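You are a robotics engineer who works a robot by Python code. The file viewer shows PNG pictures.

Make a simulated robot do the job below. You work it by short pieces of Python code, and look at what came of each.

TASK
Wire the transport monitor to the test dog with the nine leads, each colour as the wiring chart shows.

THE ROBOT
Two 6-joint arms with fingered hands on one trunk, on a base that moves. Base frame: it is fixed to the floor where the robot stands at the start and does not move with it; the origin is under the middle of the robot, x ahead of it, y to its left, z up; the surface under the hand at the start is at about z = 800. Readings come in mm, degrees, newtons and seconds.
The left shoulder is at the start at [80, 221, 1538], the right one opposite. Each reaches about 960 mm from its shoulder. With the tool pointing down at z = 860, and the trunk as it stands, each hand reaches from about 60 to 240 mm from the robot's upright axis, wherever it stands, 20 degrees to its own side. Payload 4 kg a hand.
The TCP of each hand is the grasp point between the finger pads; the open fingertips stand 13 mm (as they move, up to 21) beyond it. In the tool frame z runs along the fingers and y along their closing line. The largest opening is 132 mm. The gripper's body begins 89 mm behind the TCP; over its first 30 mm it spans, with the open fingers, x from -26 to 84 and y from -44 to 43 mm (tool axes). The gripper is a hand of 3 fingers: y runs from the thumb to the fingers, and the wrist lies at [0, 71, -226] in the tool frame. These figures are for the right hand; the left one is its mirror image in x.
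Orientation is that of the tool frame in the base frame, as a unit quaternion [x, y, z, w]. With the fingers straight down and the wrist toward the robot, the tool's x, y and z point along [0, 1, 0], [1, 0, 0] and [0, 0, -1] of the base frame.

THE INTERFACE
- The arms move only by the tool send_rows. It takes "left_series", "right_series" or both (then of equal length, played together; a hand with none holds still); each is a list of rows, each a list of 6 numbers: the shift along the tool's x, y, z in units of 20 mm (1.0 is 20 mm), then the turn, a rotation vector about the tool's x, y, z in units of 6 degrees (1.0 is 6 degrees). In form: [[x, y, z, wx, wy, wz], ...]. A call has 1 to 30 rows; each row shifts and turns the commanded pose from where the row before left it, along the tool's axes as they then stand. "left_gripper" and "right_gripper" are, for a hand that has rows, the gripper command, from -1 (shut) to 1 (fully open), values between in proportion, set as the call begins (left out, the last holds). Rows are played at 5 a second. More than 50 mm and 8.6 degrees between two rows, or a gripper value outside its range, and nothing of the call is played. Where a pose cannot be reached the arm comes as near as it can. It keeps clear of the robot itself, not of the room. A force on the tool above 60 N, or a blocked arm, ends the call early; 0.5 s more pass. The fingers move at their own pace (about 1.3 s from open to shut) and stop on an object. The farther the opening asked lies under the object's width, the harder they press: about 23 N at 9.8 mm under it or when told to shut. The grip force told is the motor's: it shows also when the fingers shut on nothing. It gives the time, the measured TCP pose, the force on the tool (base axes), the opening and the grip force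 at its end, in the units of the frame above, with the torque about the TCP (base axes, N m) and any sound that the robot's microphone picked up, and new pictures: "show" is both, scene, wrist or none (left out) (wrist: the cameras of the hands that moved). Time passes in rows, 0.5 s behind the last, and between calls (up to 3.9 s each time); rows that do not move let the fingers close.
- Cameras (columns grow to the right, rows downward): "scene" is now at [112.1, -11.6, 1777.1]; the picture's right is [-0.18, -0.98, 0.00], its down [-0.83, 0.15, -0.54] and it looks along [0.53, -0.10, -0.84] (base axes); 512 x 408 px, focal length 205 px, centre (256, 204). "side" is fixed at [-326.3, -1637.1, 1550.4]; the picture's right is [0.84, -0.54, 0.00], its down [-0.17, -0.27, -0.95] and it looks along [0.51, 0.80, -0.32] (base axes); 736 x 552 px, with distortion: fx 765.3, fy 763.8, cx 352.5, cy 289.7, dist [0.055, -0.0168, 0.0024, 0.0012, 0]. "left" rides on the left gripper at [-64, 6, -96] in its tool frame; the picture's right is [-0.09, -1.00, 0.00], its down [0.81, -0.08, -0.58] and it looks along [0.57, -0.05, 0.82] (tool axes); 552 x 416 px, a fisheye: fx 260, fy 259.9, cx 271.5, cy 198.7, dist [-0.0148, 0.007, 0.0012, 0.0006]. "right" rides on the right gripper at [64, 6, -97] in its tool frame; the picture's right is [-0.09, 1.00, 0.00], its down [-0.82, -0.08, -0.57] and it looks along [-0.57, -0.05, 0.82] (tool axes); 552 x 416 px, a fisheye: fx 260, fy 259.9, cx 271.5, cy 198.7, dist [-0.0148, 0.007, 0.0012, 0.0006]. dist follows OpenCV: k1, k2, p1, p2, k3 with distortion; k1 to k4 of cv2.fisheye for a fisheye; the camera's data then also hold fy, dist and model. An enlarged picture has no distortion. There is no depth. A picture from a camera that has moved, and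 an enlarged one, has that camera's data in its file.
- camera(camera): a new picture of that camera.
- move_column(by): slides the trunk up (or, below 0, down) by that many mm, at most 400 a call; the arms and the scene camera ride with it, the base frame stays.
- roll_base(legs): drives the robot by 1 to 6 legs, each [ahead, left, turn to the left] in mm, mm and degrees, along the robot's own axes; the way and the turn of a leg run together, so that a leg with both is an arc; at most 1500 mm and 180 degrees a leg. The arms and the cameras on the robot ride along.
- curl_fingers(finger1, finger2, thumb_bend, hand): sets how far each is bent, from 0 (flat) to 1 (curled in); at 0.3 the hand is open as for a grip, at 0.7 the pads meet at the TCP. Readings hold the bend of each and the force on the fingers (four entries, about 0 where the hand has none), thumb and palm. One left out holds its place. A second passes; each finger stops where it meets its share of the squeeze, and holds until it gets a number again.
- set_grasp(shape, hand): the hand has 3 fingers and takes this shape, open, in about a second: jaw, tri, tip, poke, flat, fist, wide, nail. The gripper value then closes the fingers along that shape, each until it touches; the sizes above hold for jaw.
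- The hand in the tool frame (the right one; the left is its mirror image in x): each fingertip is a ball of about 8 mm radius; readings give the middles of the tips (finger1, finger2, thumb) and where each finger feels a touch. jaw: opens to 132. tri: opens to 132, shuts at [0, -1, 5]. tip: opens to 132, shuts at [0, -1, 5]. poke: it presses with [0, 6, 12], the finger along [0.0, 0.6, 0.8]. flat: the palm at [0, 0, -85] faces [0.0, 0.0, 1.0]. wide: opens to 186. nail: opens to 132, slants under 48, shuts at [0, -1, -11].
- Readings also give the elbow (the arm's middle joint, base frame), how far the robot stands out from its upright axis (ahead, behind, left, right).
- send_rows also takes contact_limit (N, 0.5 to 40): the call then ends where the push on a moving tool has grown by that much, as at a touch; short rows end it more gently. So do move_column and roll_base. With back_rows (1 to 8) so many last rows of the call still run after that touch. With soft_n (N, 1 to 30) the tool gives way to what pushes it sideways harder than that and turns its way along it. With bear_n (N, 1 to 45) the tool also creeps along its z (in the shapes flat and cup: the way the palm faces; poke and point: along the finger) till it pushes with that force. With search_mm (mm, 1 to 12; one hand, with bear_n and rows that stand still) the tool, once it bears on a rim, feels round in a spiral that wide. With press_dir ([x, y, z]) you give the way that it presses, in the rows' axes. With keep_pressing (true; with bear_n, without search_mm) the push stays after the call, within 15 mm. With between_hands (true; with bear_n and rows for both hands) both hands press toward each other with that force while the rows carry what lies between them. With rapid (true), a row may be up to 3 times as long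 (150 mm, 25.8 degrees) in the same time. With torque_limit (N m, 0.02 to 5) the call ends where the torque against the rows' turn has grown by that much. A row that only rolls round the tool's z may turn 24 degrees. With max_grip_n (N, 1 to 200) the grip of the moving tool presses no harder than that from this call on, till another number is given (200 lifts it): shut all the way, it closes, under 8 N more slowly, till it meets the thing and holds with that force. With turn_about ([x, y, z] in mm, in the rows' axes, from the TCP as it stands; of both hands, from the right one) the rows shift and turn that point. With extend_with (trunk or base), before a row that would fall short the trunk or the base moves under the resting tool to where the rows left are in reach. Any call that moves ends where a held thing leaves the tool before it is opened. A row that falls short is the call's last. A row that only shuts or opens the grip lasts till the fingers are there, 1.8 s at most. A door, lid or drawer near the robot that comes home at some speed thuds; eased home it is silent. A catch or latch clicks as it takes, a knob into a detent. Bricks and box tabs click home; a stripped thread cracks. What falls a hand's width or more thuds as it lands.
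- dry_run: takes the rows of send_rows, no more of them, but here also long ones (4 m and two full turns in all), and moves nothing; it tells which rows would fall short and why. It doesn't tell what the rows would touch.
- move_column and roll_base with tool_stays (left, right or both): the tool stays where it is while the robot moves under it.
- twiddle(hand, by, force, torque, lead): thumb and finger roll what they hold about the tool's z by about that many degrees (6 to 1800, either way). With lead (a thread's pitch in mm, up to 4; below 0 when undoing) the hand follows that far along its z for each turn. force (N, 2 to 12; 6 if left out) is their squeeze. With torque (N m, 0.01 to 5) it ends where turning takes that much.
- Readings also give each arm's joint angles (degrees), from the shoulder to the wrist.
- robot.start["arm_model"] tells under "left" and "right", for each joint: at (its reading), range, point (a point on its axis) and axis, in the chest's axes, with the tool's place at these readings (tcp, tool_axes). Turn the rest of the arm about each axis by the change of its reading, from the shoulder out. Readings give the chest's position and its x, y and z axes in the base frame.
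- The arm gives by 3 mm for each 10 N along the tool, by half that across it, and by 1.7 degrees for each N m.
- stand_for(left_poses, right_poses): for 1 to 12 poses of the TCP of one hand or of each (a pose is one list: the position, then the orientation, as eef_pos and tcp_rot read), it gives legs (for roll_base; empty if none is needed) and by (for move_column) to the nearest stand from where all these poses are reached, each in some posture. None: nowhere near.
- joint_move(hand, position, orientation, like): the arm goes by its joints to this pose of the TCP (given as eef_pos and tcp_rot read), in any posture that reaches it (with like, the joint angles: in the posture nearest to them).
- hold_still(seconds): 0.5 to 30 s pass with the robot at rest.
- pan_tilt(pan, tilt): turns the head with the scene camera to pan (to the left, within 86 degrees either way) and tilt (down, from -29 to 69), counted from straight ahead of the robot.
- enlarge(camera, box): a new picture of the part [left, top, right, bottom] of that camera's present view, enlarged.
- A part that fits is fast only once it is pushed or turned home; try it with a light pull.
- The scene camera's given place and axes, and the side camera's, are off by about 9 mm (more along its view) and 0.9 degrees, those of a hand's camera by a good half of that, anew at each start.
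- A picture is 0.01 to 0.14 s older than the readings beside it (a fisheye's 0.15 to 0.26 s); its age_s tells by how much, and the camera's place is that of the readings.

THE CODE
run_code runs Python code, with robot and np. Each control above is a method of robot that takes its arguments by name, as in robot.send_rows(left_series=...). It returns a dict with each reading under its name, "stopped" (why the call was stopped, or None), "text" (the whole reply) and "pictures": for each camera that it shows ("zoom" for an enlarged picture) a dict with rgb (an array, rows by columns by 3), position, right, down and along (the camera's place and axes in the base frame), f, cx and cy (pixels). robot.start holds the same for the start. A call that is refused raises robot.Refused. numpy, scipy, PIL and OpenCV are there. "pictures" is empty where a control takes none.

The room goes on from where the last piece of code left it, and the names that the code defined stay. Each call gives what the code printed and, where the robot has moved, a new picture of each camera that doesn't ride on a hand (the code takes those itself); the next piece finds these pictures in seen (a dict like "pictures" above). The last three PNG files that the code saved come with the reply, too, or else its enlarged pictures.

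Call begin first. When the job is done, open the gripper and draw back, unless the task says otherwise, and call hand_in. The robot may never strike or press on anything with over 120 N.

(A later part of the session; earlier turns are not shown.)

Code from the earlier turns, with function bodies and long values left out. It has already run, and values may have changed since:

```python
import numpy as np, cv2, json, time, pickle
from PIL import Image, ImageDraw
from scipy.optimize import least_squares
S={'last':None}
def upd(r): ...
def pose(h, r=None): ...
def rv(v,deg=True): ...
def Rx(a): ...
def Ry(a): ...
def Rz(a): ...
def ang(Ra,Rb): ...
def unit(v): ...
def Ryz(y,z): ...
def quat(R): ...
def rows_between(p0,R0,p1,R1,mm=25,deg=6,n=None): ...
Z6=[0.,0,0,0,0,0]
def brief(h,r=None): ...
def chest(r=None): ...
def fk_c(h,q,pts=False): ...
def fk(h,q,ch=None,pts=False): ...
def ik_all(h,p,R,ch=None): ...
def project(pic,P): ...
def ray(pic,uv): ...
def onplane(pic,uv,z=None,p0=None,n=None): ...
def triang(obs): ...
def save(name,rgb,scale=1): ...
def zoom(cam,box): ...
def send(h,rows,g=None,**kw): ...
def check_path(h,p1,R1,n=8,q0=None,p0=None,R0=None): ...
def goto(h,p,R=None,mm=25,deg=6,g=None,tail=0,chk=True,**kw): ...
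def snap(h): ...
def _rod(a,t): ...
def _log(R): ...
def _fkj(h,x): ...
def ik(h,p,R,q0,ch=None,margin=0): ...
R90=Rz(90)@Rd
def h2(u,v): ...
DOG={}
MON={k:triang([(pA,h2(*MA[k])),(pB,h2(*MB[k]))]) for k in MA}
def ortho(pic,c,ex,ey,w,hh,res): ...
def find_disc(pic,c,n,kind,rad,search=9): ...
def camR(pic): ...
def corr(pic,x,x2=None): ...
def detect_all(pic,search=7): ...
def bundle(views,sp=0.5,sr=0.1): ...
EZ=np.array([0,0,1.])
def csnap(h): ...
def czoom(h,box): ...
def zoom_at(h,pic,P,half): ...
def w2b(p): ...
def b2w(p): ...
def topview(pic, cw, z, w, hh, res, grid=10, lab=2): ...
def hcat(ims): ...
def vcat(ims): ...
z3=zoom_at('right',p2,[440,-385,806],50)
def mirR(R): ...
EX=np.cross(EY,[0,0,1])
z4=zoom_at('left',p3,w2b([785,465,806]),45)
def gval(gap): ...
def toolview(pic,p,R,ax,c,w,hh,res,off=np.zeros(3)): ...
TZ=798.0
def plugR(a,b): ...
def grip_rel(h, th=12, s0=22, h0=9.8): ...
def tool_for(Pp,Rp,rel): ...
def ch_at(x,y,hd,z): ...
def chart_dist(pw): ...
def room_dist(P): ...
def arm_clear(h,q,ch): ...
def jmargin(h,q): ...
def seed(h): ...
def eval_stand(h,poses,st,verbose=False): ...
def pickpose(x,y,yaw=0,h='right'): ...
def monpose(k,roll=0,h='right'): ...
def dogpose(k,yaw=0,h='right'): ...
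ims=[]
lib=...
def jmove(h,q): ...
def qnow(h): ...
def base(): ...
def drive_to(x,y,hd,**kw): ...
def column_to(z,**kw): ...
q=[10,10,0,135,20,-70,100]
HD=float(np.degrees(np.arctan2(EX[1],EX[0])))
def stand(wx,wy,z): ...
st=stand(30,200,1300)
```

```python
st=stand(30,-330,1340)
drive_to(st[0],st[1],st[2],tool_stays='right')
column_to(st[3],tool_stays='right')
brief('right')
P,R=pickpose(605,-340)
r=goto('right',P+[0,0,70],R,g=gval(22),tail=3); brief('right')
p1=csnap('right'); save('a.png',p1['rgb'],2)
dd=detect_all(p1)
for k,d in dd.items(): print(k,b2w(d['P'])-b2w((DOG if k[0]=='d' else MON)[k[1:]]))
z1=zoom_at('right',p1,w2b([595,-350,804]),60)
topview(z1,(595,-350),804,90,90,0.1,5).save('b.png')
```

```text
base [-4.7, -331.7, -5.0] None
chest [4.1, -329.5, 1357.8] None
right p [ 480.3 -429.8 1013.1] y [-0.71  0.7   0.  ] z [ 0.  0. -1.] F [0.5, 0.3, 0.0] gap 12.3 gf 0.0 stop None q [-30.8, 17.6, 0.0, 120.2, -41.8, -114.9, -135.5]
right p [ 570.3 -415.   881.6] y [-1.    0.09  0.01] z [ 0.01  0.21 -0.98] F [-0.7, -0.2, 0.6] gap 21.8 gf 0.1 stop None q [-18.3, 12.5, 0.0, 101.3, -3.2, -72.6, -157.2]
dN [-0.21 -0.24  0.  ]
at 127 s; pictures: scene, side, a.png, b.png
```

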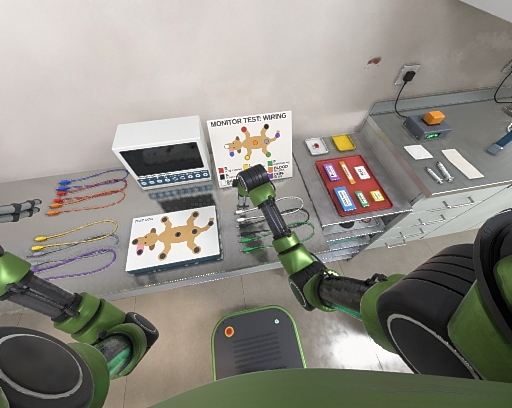

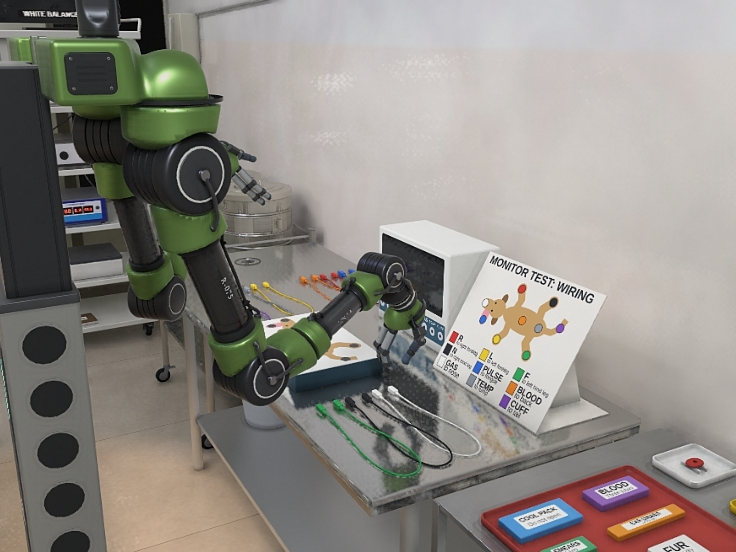

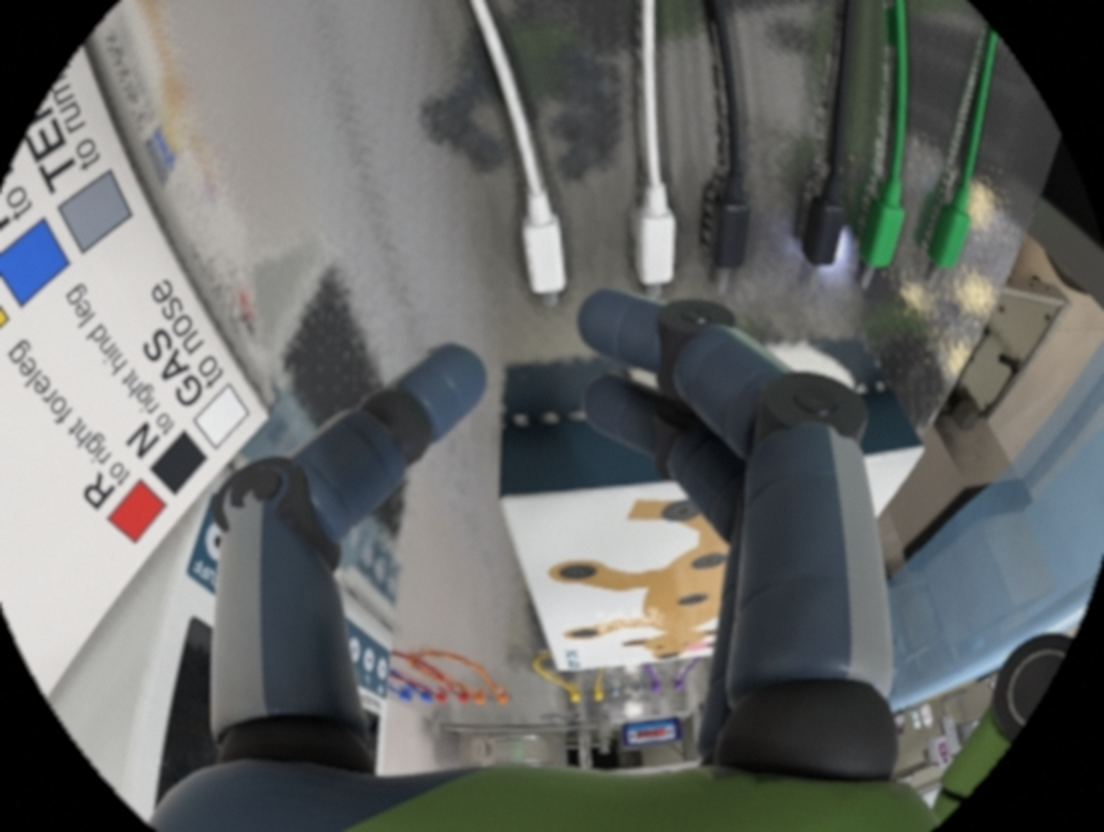

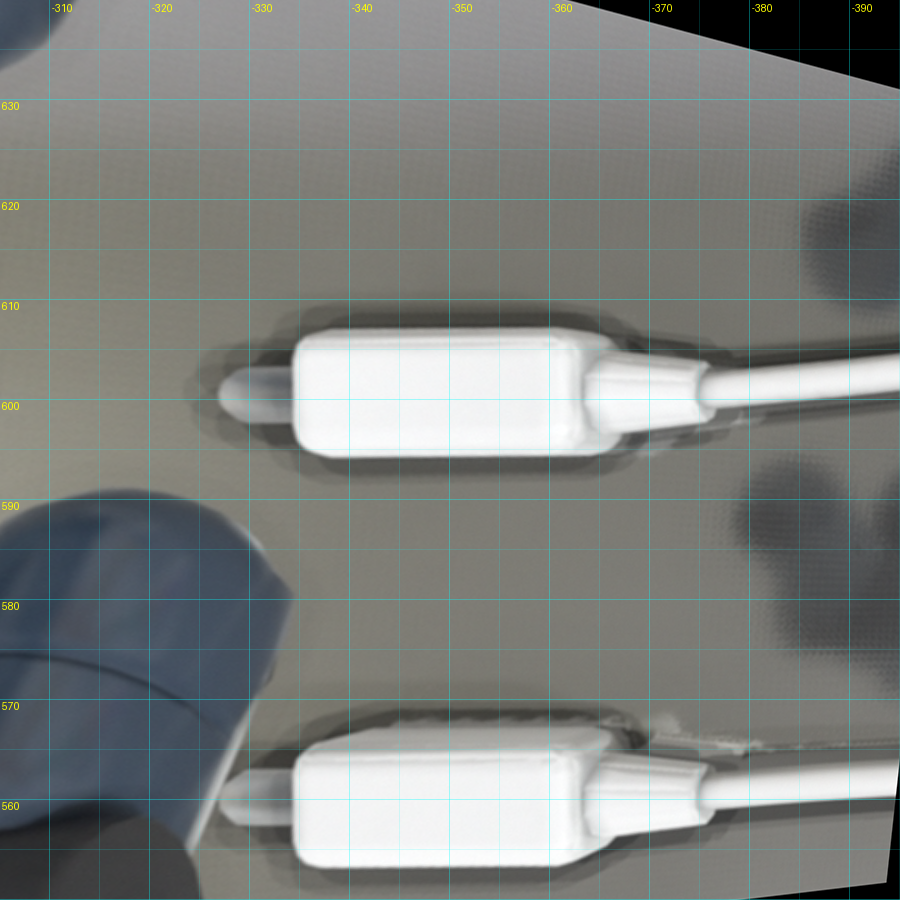

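```python
lib = r'''
from scipy.spatial import ConvexHull
KIND={'ban':dict(w=12,h=12,r=2.5,d=3.9,L=13.5),'gas':dict(w=12,h=12,r=2.5,d=5.5,L=9.5),'jack':dict(w=12,h=12,r=2.5,d=6.3,L=30),
      'rect':dict(w=12,h=14.5,r=0.8,bw=7.5,bh=12,L=14),'rect2':dict(w=14.5,h=12,r=0.8,bw=12,bh=7.5,L=14)}
KOF={'R':'ban','L':'ban','F':'ban','N':'ban','GAS':'gas','TEMP':'jack','CUFF':'jack','PULSE':'rect','BLOOD':'rect'}
def _sph(n=200):
    i=np.arange(n)+0.5; z=1-2*i/n; ph=i*np.pi*(3-5**.5); r=np.sqrt(1-z*z)
    return np.vstack([np.c_[r*np.cos(ph),r*np.sin(ph),z],np.eye(3),-np.eye(3)])
SPH=_sph()
def parts(kind):
    k=KIND[kind]; r=k['r']
    body=np.vstack([np.array([x,sy*(k['w']/2-r),sz*(k['h']/2-r)])+r*SPH for x in (-r,-28+r) for sy in(-1,1) for sz in(-1,1)])
    t=np.linspace(0,2*np.pi,40,endpoint=False); circ=lambda x,rr: np.c_[np.full(40,x),rr*np.cos(t),rr*np.sin(t)]
    if 'd' in k:
        rr=k['d']/2; pin=np.vstack([circ(0,rr),np.array([k['L']-rr,0,0])+rr*SPH])
    else:
        pin=np.array([[x,sy*(k['bw']/2-c),sz*(k['bh']/2-c)] for x,c in [(0,0),(k['L']-2.2,0),(k['L'],2.2)] for sy in(-1,1) for sz in(-1,1)])
    boot=np.vstack([circ(-28,4.3),circ(-38,3.2)])
    return [body,pin,boot]
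def finger_caps(h,r=None):
    r=r or S['last']; p,R=pose(h,r); T=np.array(r[h+'_fingertips']); caps=[]
    for i in range(3):
        d=np.array([0,17,-15.5]) if i<2 else np.array([0,-12,-19])
        caps.append(np.vstack([c+(8.7 if i<2 else 9.7)*SPH for c in (T[i],T[i]+1.5*d)])@R.T+p)
    return caps
def contour(pic,P,R,prt,occ=(),step=0.7):
    hulls=[]
    for X in prt:
        uv=project(pic,X@R.T+P); v=ConvexHull(uv).vertices; hulls.append((uv[v],X[v]))
    oh=[]
    for X in occ:
        uv=project(pic,X); oh.append(uv[ConvexHull(uv).vertices].astype(np.float32))
    sc=pic['f']/((P-pic['position'])@pic['along']); out=[]
    camp=R.T@(pic['position']-P)
    for j,(uv,X) in enumerate(hulls):
        uv2=np.vstack([uv,uv[:1]]);X2=np.vstack([X,X[:1]]); L=np.r_[0,np.cumsum(np.linalg.norm(np.diff(uv2,axis=0),axis=1))]
        s=np.arange(0,L[-1],step*sc); XX=np.c_[[np.interp(s,L,X2[:,i]) for i in range(3)]].T
        U=project(pic,XX@R.T+P); Tn=np.roll(U,-1,0)-np.roll(U,1,0); N=np.c_[Tn[:,1],-Tn[:,0]]; N/=np.linalg.norm(N,axis=1,keepdims=True)+1e-9
        if np.mean(np.sum((U-U.mean(0))*N,1))<0: N=-N
        for x,u,n in zip(XX,U,N):
            pt=(float(u[0]),float(u[1])); ok=True
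            for jj,(uvj,_) in enumerate(hulls):
                if jj!=j and cv2.pointPolygonTest(uvj.astype(np.float32),pt,True)>-0.4*sc and not(j==0 and jj==1 and camp[0]<0): ok=False
            if any(cv2.pointPolygonTest(o,pt,True)>0 for o in oh): ok=False
            if ok and 3<u[0]<pic['rgb'].shape[1]-4 and 3<u[1]<pic['rgb'].shape[0]-4: out.append((j,x,u,n))
    return out,sc
def fit_plug(pic,P,R,kind,free=(0,1,5),occ=(),wins=(2.5,1.5,0.8,0.5,0.4),prior=(5,5,5,10,10,10),pics2=()):
    prt=parts(kind); P0=np.array(P,float);R0=R.copy(); x=np.zeros(6); free=list(free)
    def pr(x): return P0+R0@x[:3], R0@rv(x[3:])
    allp=[pic]+list(pics2)
    imgs=[cv2.GaussianBlur(cv2.cvtColor(p['rgb'],cv2.COLOR_RGB2LAB).astype(np.float32)*np.array([0.6,1.3,1.3],np.float32),(0,0),0.8) for p in allp]
    for w in wins:
        P,R=pr(x); data=[]
        for pc,img in zip(allp,imgs):
            c,sc=contour(pc,P,R,prt,occ)
            if not c: continue
            J=np.array([a[0] for a in c]);X=np.array([a[1] for a in c]);U=np.array([a[2] for a in c]);N=np.array([a[3] for a in c])
            ts=np.arange(-w*sc-2,w*sc+2.01,0.5)
            pf=cv2.remap(img,(U[:,0:1]+N[:,0:1]*ts).astype(np.float32),(U[:,1:2]+N[:,1:2]*ts).astype(np.float32),cv2.INTER_LINEAR,borderMode=cv2.BORDER_REPLICATE)
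            g=np.linalg.norm(pf[:,4:]-pf[:,:-4],axis=2); tt=ts[2:-2]
            i=np.argmax(g*np.exp(-0.5*(tt/(1.2*w*sc))**2),1); gm=g[np.arange(len(i)),i]
            wt=np.clip(gm/8,0,1)*np.where(J==2,0.4,1)*((i>0)&(i<len(tt)-1))
            data.append((pc,X,U+N*tt[i][:,None],N,wt,sc))
        def f(y):
            xx=x.copy();xx[free]=y;P,R=pr(xx)
            return np.concatenate([np.sum((project(pc,X@R.T+P)-E)*N,1)/sc*wt/0.15 for pc,X,E,N,wt,sc in data]+[y/np.array(prior)[free]])
        s=least_squares(f,x[free],loss='cauchy',f_scale=max(1,w*1.5)); x[free]=s.x
    P,R=pr(x); res=s.fun[:-len(free)]
    return P,R,dict(x=x,inl=float(np.mean(np.abs(res)<1.5)),n=len(res))
def overlay(pic,P,R,kind,occ=(),scale=1.5,marks=(),crop=None):
    im=Image.fromarray(pic['rgb']); im=im.resize((int(im.width*scale),int(im.height*scale)),Image.LANCZOS); d=ImageDraw.Draw(im)
    if kind:
        c,sc=contour(pic,P,R,parts(kind),occ,0.9)
        for j,x,u,n in c:
            a=(u+0.5)*scale-0.5; d.ellipse([a[0]-1,a[1]-1,a[0]+1,a[1]+1],fill=(255,0,255))
    for M in marks:
        a=(project(pic,M)[0]+0.5)*scale-0.5; d.line([a[0]-6,a[1],a[0]+6,a[1]],fill=(0,255,0)); d.line([a[0],a[1]-6,a[0],a[1]+6],fill=(0,255,0))
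    return im
def yaw_of(R): a=b2w(R[:,0]); return np.degrees(np.arctan2(a[1],a[0]))
def lying(x,y,yaw,kind): return w2b([x,y,TZ+KIND[kind]['h']/2]), plugR(w2b([np.cos(np.radians(yaw)),np.sin(np.radians(yaw)),0]),EZ)
'''
open('lib9.py','w').write(lib); exec(lib)
P,R=lying(600.5,-336.5,90,'gas')
P,R,o=fit_plug(z1,P,R,'gas'); print(b2w(P),yaw_of(R),o)
P2,R2,o=fit_plug(z1,P,R,'gas',free=range(6)); print(b2w(P2),yaw_of(R2),o)
hcat([overlay(z1,P,R,'gas'),overlay(z1,P2,R2,'gas')]).save('a.png')
Pb,Rb_=lying(466,-340,90,'ban')
Pb,Rb_,o=fit_plug(z3,Pb,Rb_,'ban',free=(0,1,2,5)); print(b2w(Pb),o)
Po,Ro=lying(751,478,90,'rect')
Po,Ro,o=fit_plug(z4,Po,Ro,'rect',free=(0,1,2,5)); print(b2w(Po),o)
hcat([overlay(z3,Pb,Rb_,'ban'),overlay(z4,Po,Ro,'rect')]).save('b.png')
```

```text
[ 600.51 -337.32  804.  ] 90.43787357834985 {'x': array([-0.82, -0.01,  0.  ,  0.  ,  0.  ,  0.44]), 'inl': 0.5962732919254659, 'n': 161}
[ 600.41 -340.96  808.3 ] 90.21046870557134 {'x': array([-3.65,  0.13,  4.3 , -0.32,  6.56, -0.21]), 'inl': 0.9415584415584416, 'n': 154}
[ 466.89 -342.9   803.26] {'x': array([-2.9 , -0.89, -0.74,  0.  ,  0.  ,  0.17]), 'inl': 0.935672514619883, 'n': 171}
[768.12 479.3  788.08] {'x': array([  1.3 , -17.12, -17.17,   0.  ,   0.  ,   0.35]), 'inl': 0.8995215311004785, 'n': 209}
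at 127 s; pictures: a.png, b.png
```

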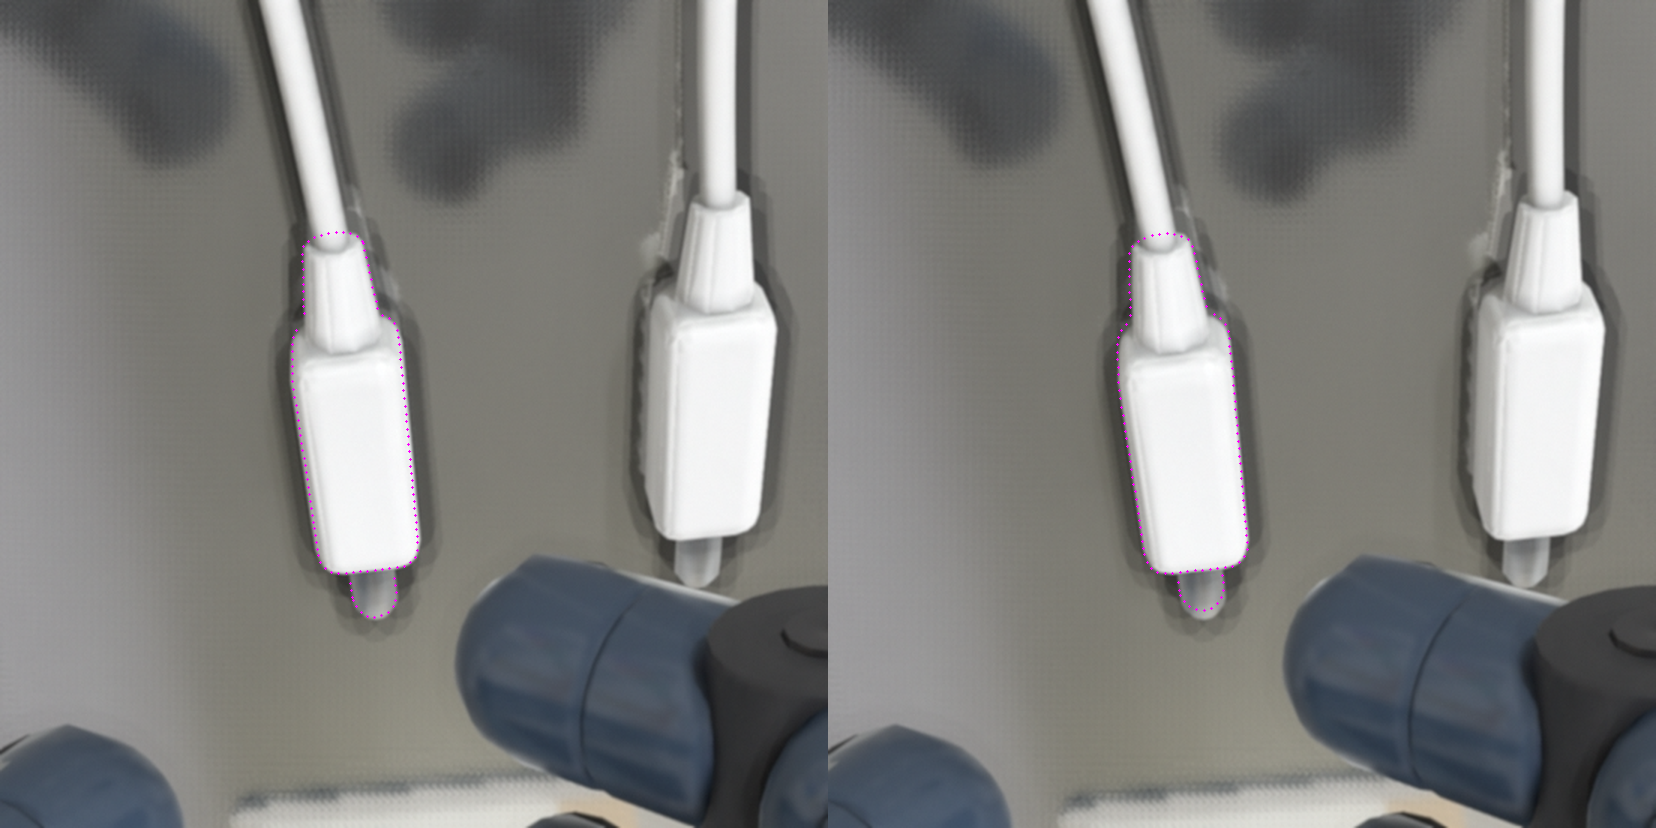

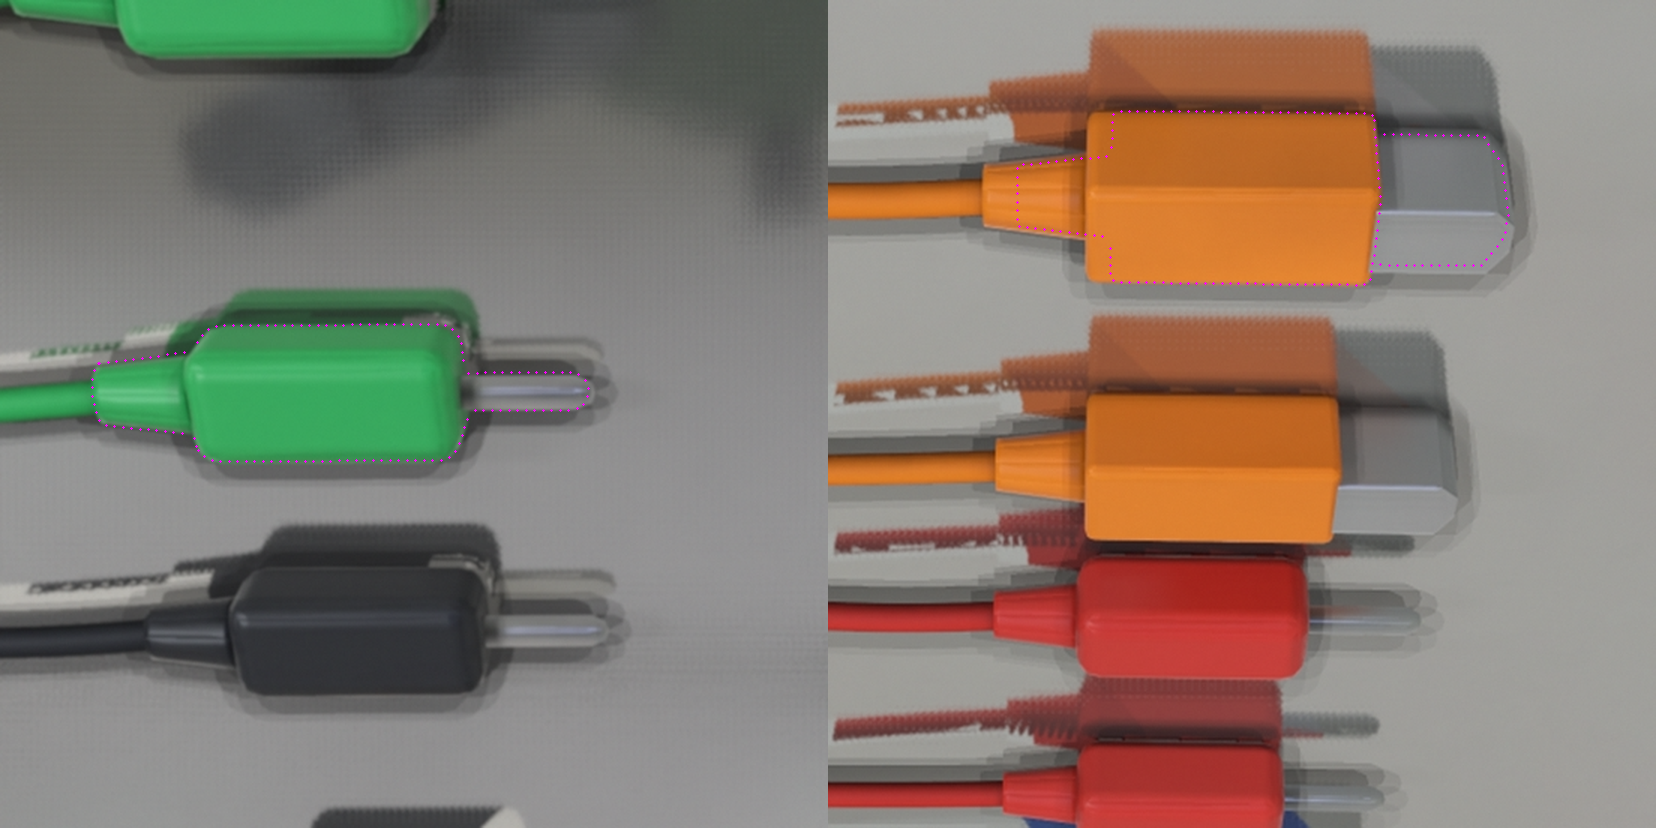

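```python
lib = r'''
def move_rel(h,d,dR=None,mm=10,deg=3,n=None,tail=0,g=None,**kw):
    p0,R0=pose(h); R1=R0 if dR is None else dR@R0
    rows=rows_between(p0,R0,p0+np.array(d,float),R1,mm,deg,n)+[Z6]*tail
    return send(h,rows,g,**kw)
def force(h,r=None):
    r=r or S['last']; return np.array(r.get(h+'_mean force',r[h+'_wrist_force']),float)
def ginfo(h):
    r=S['last']; print('gap',r[h+'_finger_gap'],'gf',r[h+'_grasp_force'],'tips',r[h+'_fingertips'],'ff',r[h+'_finger forces'],'F',b2w(force(h)),'T',r[h+'_ft_torque'],'p',b2w(pose(h)[0]),'stop',r['stopped'],[ (k,v) for k,v in r.items() if 'touch' in k or 'sound' in k or 'heard' in k])
def side_zoom(P,half=62):
    u,v=project(seen['side'],P)[0]; return zoom('side',[u-half,v-half*0.75,u+half,v+half*0.75])
'''
open('lib10.py','w').write(lib); exec(lib)
Pp,Rp=lying(600.5,-337.3,90.3,'gas')
P,R=tool_for(Pp,Rp,grip_rel('right'))
r=goto('right',P+[0,0,16],R,g=gval(20),tail=3); ginfo('right')
p1=csnap('right'); z1=zoom_at('right',p1,Pp-Rp[:,0]*14,65)
Pp,Rp,o=fit_plug(z1,Pp,Rp,'gas',occ=finger_caps('right')); print(b2w(Pp),yaw_of(Rp),o)
overlay(z1,Pp,Rp,'gas',finger_caps('right'),marks=[np.array(t)@pose('right')[1].T+pose('right')[0] for t in r['right_fingertips']]).save('a.png')
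P,R=tool_for(Pp,Rp,grip_rel('right'))
print(b2w(P-pose('right')[0]))
```

```text
gap 20.4 gf 0.1 tips [[11.8, 19.1, 4.9], [-12.4, 17.8, 5.0], [-0.3, -18.8, 3.9]] ff [0.1, 0.0, 0.1, 0.0, 0.0, 0.0] F [ 0.21 -0.23 -0.54] T [-0.01, 0.03, 0.03] p [ 600.79 -360.75  831.6 ] stop None []
[ 601.75 -337.    804.  ] 90.63824458389925 {'x': array([ 0.3 , -1.26,  0.  ,  0.  ,  0.  ,  0.34]), 'inl': 0.8775510204081632, 'n': 147}
[  1.22   0.82 -17.8 ]
at 128 s; pictures: scene, side, a.png
```

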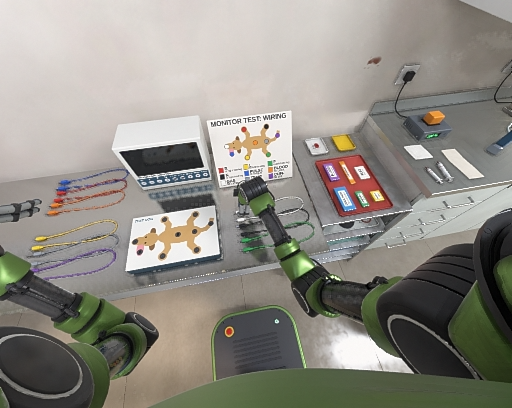

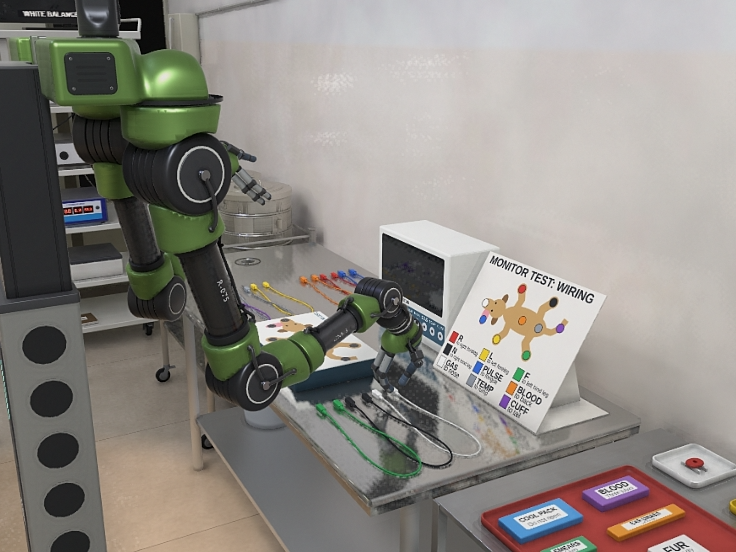

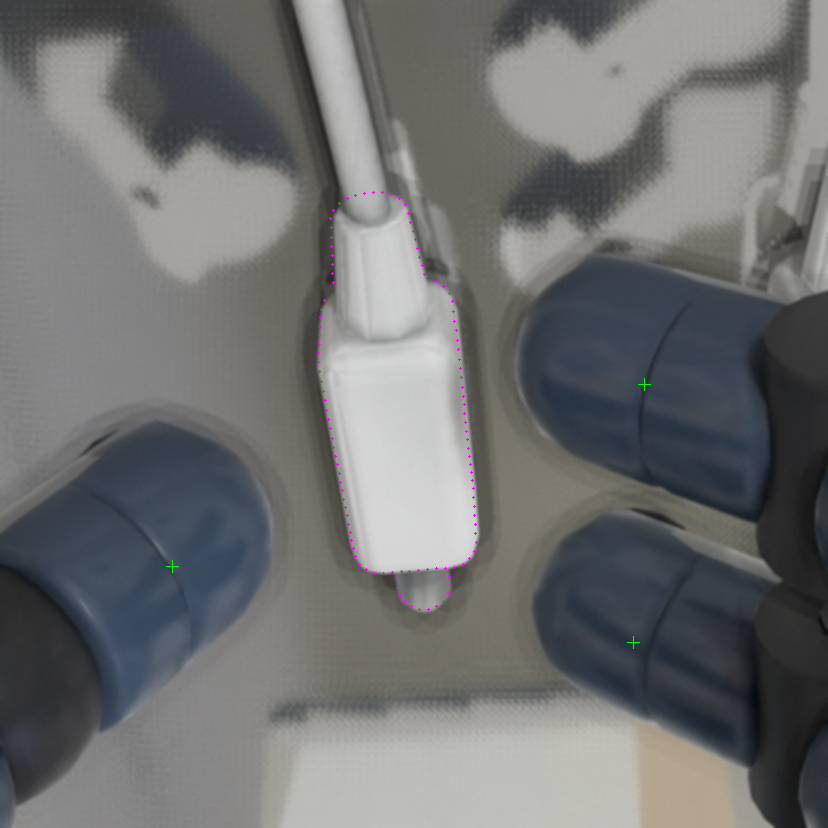

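```python
d=P-pose('right')[0]; d[2]=-10
r=move_rel('right',d,mm=5); ginfo('right')
r=move_rel('right',[0,0,-14],mm=1,contact_limit=2.5); ginfo('right'); print(r['text'][:600])
p1=csnap('right'); z1=zoom_at('right',p1,Pp-Rp[:,0]*14,65)
Pp2,Rp2,o=fit_plug(z1,Pp,Rp,'gas',occ=finger_caps('right')); print(b2w(Pp2),yaw_of(Rp2),o)
overlay(z1,Pp2,Rp2,'gas',finger_caps('right')).save('a.png')
save('b.png',side_zoom(Pp)['rgb'],1.3)
```

```text
gap 20.4 gf 0.1 tips [[11.8, 19.1, 4.9], [-12.4, 17.8, 5.0], [-0.3, -18.8, 3.9]] ff [0.0, 0.0, 0.0, 0.0, 0.0, 0.0] F [ 0.66 -0.64 -0.5 ] T [0.04, -0.01, 0.01] p [ 604.24 -360.05  820.  ] stop None []
gap 21.0 gf 0.0 tips [[11.8, 19.1, 4.9], [-12.4, 17.8, 5.0], [-0.3, -18.8, 3.9]] ff [0.1, 0.0, 0.0, 0.1, 0.1, 0.0] F [-0.48 -1.35 -0.4 ] T [0.0, 0.01, 0.02] p [ 602.46 -360.4   817.6 ] stop stopped in row 7 (right hand): the force on the tool changed by as much as was asked; the commanded pose now lies on the row's line, as far along as the tool got []
clock: 130.9
left_eef_pos: [542.7, 177.2, 1187.6]
left_tcp_rot: [0.842, -0.228, 0.44, -0.214]
left_wrist_force: [-0.5, -0.2, -0.1]
left_ft_torque: [0.01, 0.04, 0.03]
left_finger_gap: 131.5
left_grasp_force: 0.0
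left_shape: jaw
left_bend: [0.3, 0.3, 0.3]
left_finger forces: [0.1, 0.1, 0.1, 0.0, 0.0, 0.0]
left_fingertips: [[-12.1, 74.3, 4.7], [11.7, 72.9, 4.7], [-0.2, -74.7, 4.3]]
left_joint angles: [45.4, 9.7, 0.0, 138.8, 0.4, -60.5, -140.1]
left_elbow: [173.1, -53.9, 995.3]
right_eef_pos: [568.5, -411.9, 817.6]
right_tcp_rot: [-0.674, 0.732, 0.069, 0.076]
right_wrist_force: [-0.6, -1.3, -0.4]

[ 601.32 -338.31  804.  ] 90.44484731685239 {'x': array([-1.31,  0.44,  0.  ,  0.  ,  0.  , -0.19]), 'inl': 0.965034965034965, 'n': 143}
at 131 s; pictures: scene, side, a.png, b.png
```

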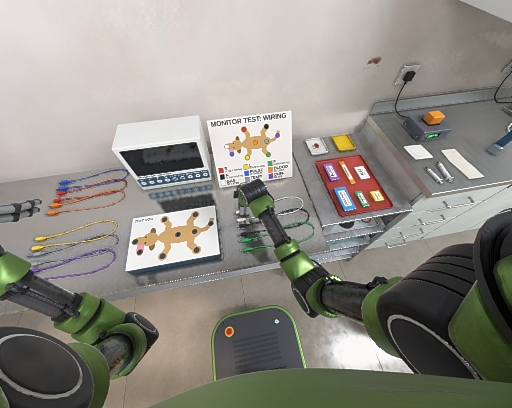

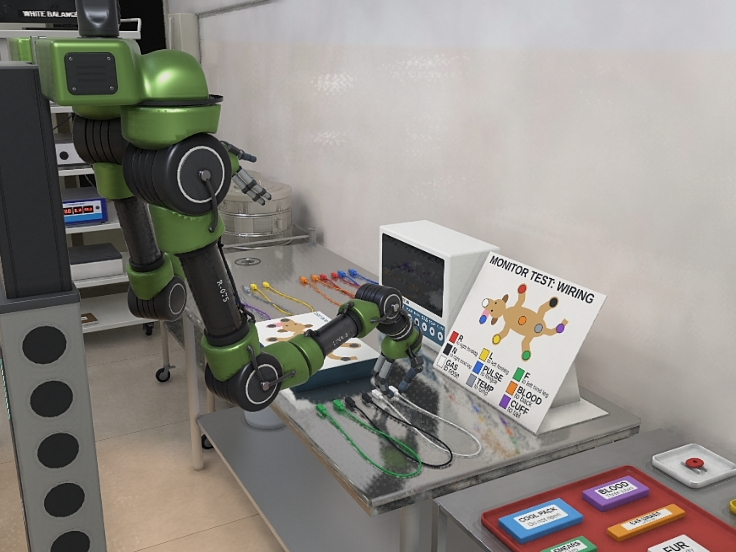

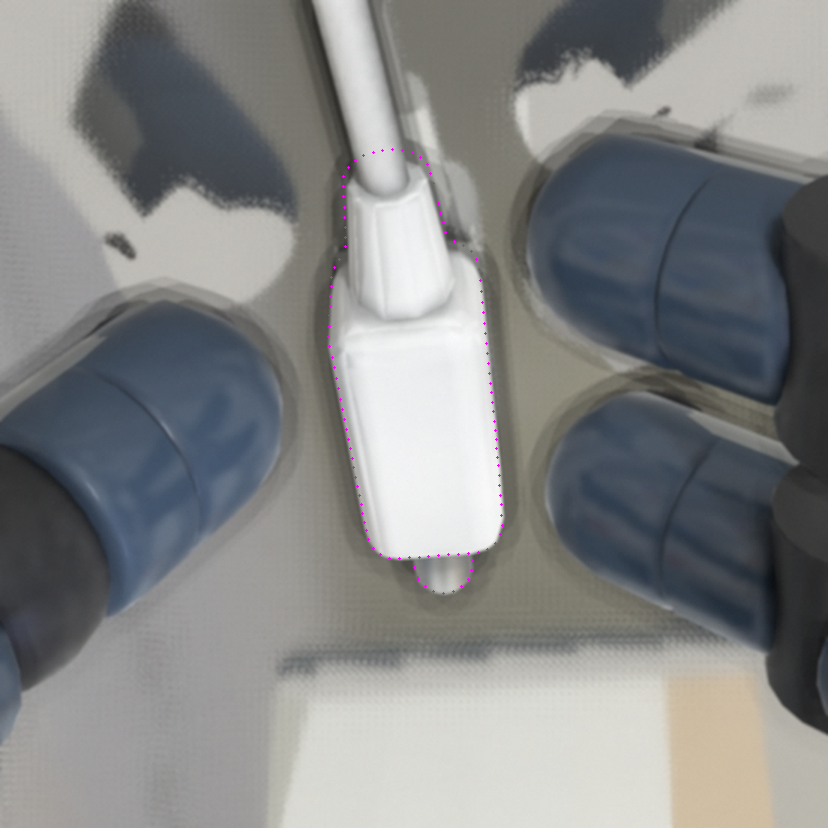

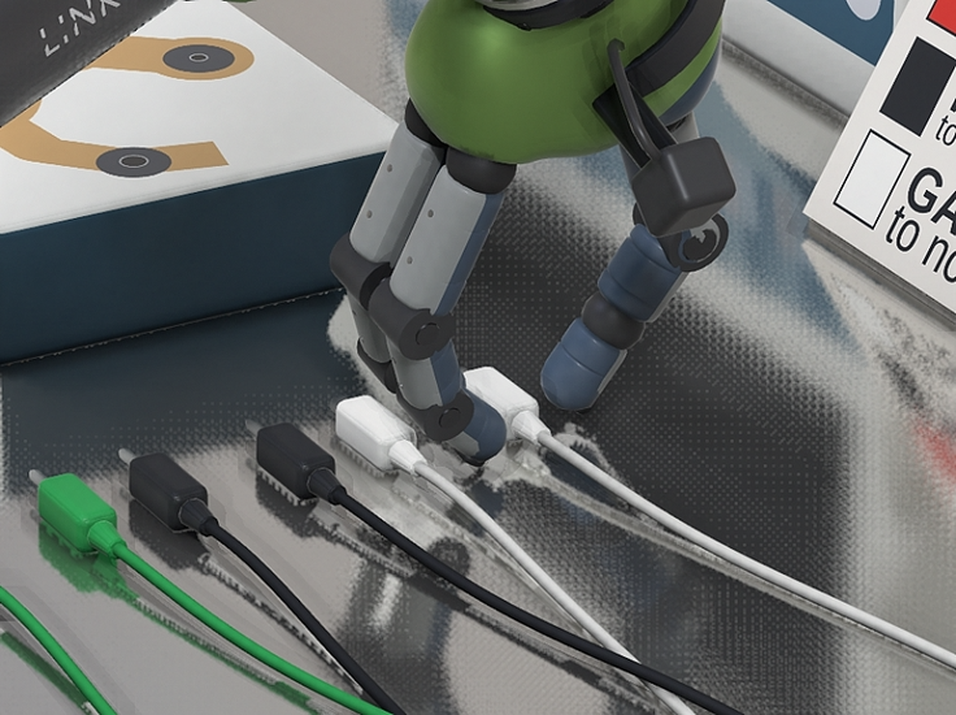

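```python
for i in range(6):
    r=move_rel('right',[0,0,-0.8],tail=4); ginfo('right')
    if force('right')[2]>2.0: break
p1=csnap('right'); z1=zoom_at('right',p1,Pp-Rp[:,0]*14,65)
Pp2,Rp2,o=fit_plug(z1,Pp,Rp,'gas',occ=finger_caps('right')); print(b2w(Pp2),yaw_of(Rp2),o)
overlay(z1,Pp2,Rp2,'gas',finger_caps('right')).save('a.png')
save('b.png',side_zoom(Pp)['rgb'],1.3)
print([l for l in r['text'].split('\n') if 'right' in l])
```

```text
gap 20.5 gf 0.1 tips [[11.8, 19.1, 4.9], [-12.4, 17.8, 5.0], [-0.3, -18.8, 3.9]] ff [2.2, 0.1, 0.0, 0.0, 0.0, 0.0] F [-0.64 -0.09  1.52] T [-0.03, 0.04, 0.04] p [ 602.98 -360.56  817.5 ] stop None [('right_touch', [[16.2, 17.0, 14.6], None, None])]
gap 20.0 gf 0.1 tips [[11.8, 19.1, 4.9], [-12.4, 17.8, 5.0], [-0.3, -18.8, 3.9]] ff [2.6, 0.0, 0.1, 0.0, 0.1, 0.0] F [-0.47 -0.34  3.33] T [-0.01, 0.01, -0.01] p [ 602.72 -359.88  818.  ] stop None [('right_touch', [[16.5, 17.1, 14.1], None, None])]
[ 600.52 -336.29  804.  ] 90.63206120364187 {'x': array([ 0.72,  1.23,  0.  ,  0.  ,  0.  , -0.01]), 'inl': 0.7832167832167832, 'n': 143}
['right_eef_pos: [568.8, -411.4, 818.0]', 'right_tcp_rot: [-0.674, 0.732, 0.069, 0.076]', 'right_wrist_force: [-0.8, -0.1, 1.9]', 'right_mean force: [-0.5, -0.3, 3.33]', 'right_ft_torque: [-0.01, 0.01, -0.01]', 'right_finger_gap: 20.0', 'right_grasp_force: 0.1', 'right_shape: jaw', 'right_bend: [0.64, 0.64, 0.63]', 'right_finger forces: [2.6, 0.0, 0.1, 0.0, 0.1, 0.0]', 'right_fingertips: [[11.8, 19.1, 4.9], [-12.4, 17.8, 5.0], [-0.3, -18.8, 3.9]]', 'right_touch: [[16.5, 17.1, 14.1], -, -]', 'right_joint angles: [-18.8, 10.2, 0.0, 93.4, -3.6, -62.1, -156.7]', 'right_elbow: [158.3, -532.2, 995.0]', "right joints allow a turn about the tool's z of: [100.0, -10.0]"]
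at 133 s; pictures: scene, side, a.png, b.png
```

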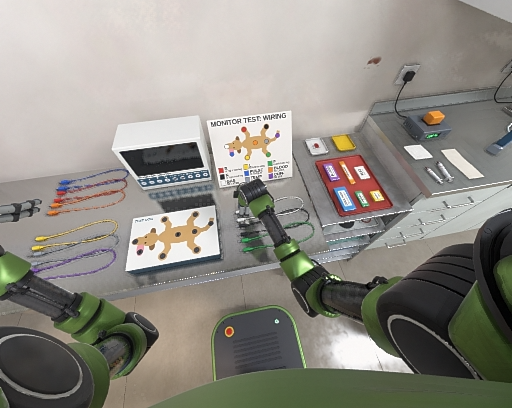

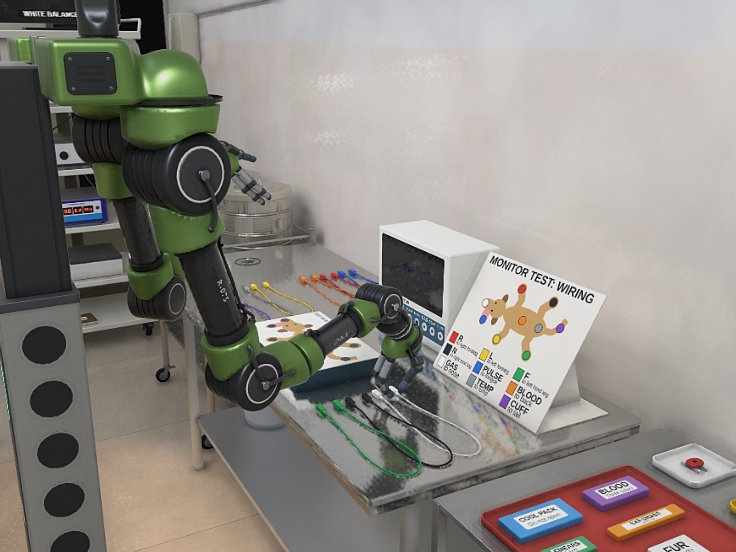

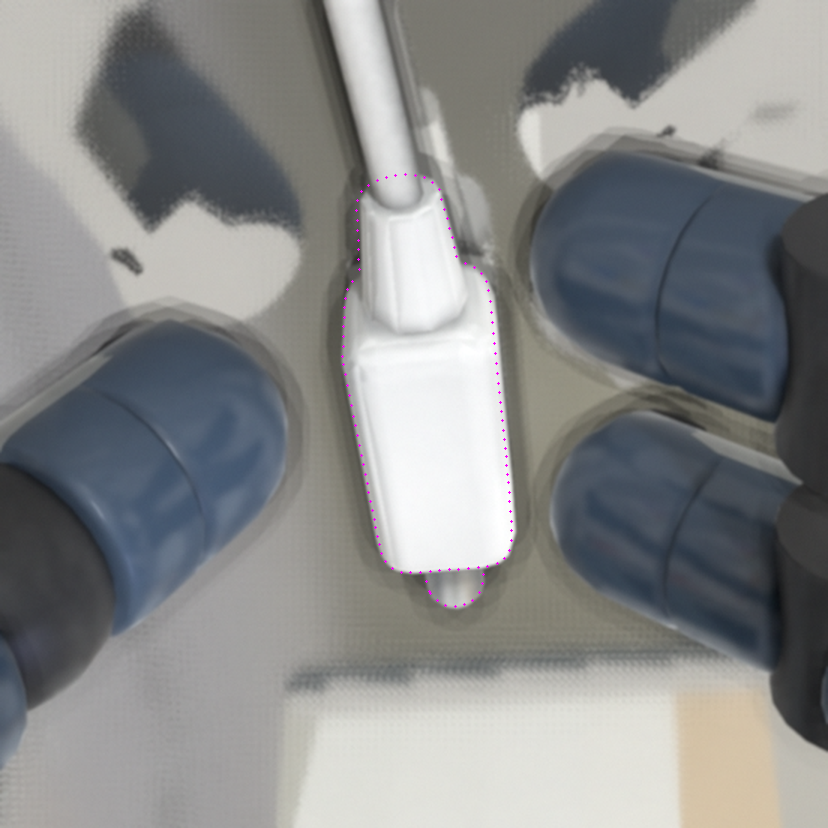

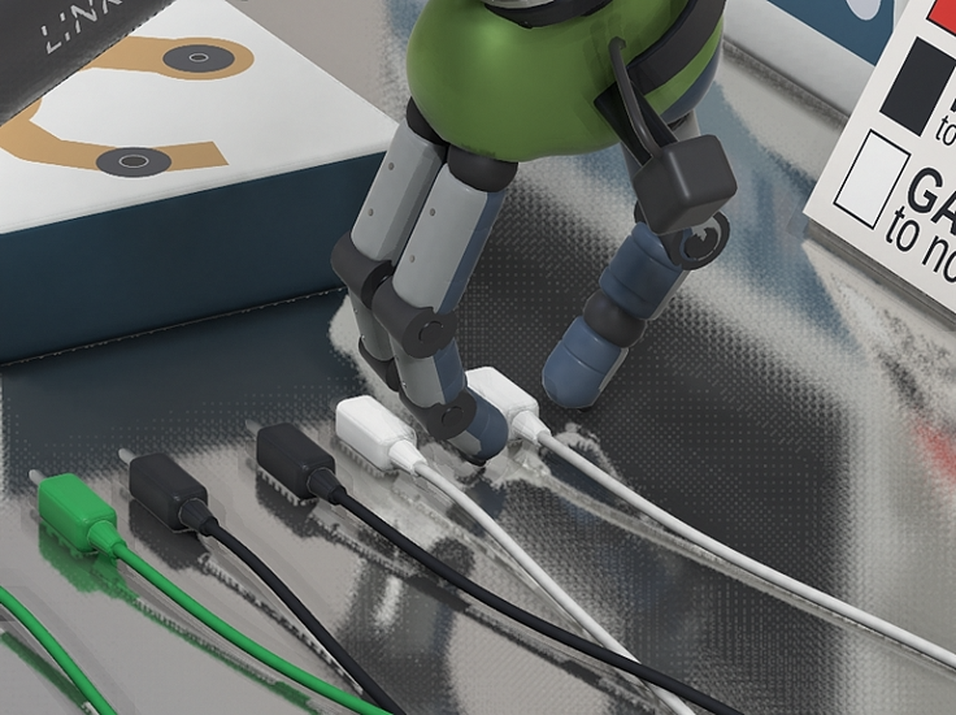

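```python
r=move_rel('right',w2b([-1.0,0,0.6]),tail=2); ginfo('right')
r=send('right',[Z6]*5,g=-1,max_grip_n=15); ginfo('right')
z1=zoom_at('right',p1,Pp-Rp[:,0]*14,65)
r=move_rel('right',[0,0,15],mm=4,tail=3); ginfo('right')
z2=zoom_at('right',p1,Pp-Rp[:,0]*14,65)
save('a.png',hcat([z1['rgb'],z2['rgb']]),1.4)
save('b.png',side_zoom(Pp)['rgb'],1.3)
```

```text
gap 20.3 gf 0.0 tips [[11.2, 16.9, 5.0], [-12.4, 17.8, 5.0], [-0.3, -18.8, 3.9]] ff [1.7, 0.0, 0.0, 0.0, 0.1, 0.1] F [-0.02 -0.07  2.04] T [0.02, 0.01, 0.0] p [ 602.68 -359.48  817.1 ] stop None [('right_touch', [[15.3, 15.5, 14.6], None, None])]
gap 7.8 gf 15.0 tips [[12.2, 10.9, 4.7], [-12.1, 12.5, 5.1], [-0.1, -10.0, 3.2]] ff [6.1, 7.7, 0.0, 0.0, 13.4, 0.1] F [-0.45 -0.02  1.73] T [0.01, 0.01, 0.02] p [ 602.28 -359.42  817.2 ] stop None [('right_touch', [[10.9, 5.7, 5.7], [-10.2, 7.6, 7.0], [-2.2, -3.4, 3.8]])]
gap 6.5 gf 14.6 tips [[12.5, 10.6, 3.7], [-11.8, 9.4, 4.7], [0.0, -6.7, 1.9]] ff [4.9, 6.6, 0.0, 0.0, 8.9, 0.0] F [-0.17 -0.26  0.2 ] T [-0.01, 0.02, 0.0] p [ 600.22 -357.69  831.9 ] stop None [('right_touch', [[9.8, 6.5, 8.9], [-9.0, 7.1, 11.9], [-0.6, -1.3, 6.8]])]
at 137 s; pictures: scene, side, a.png, b.png
```

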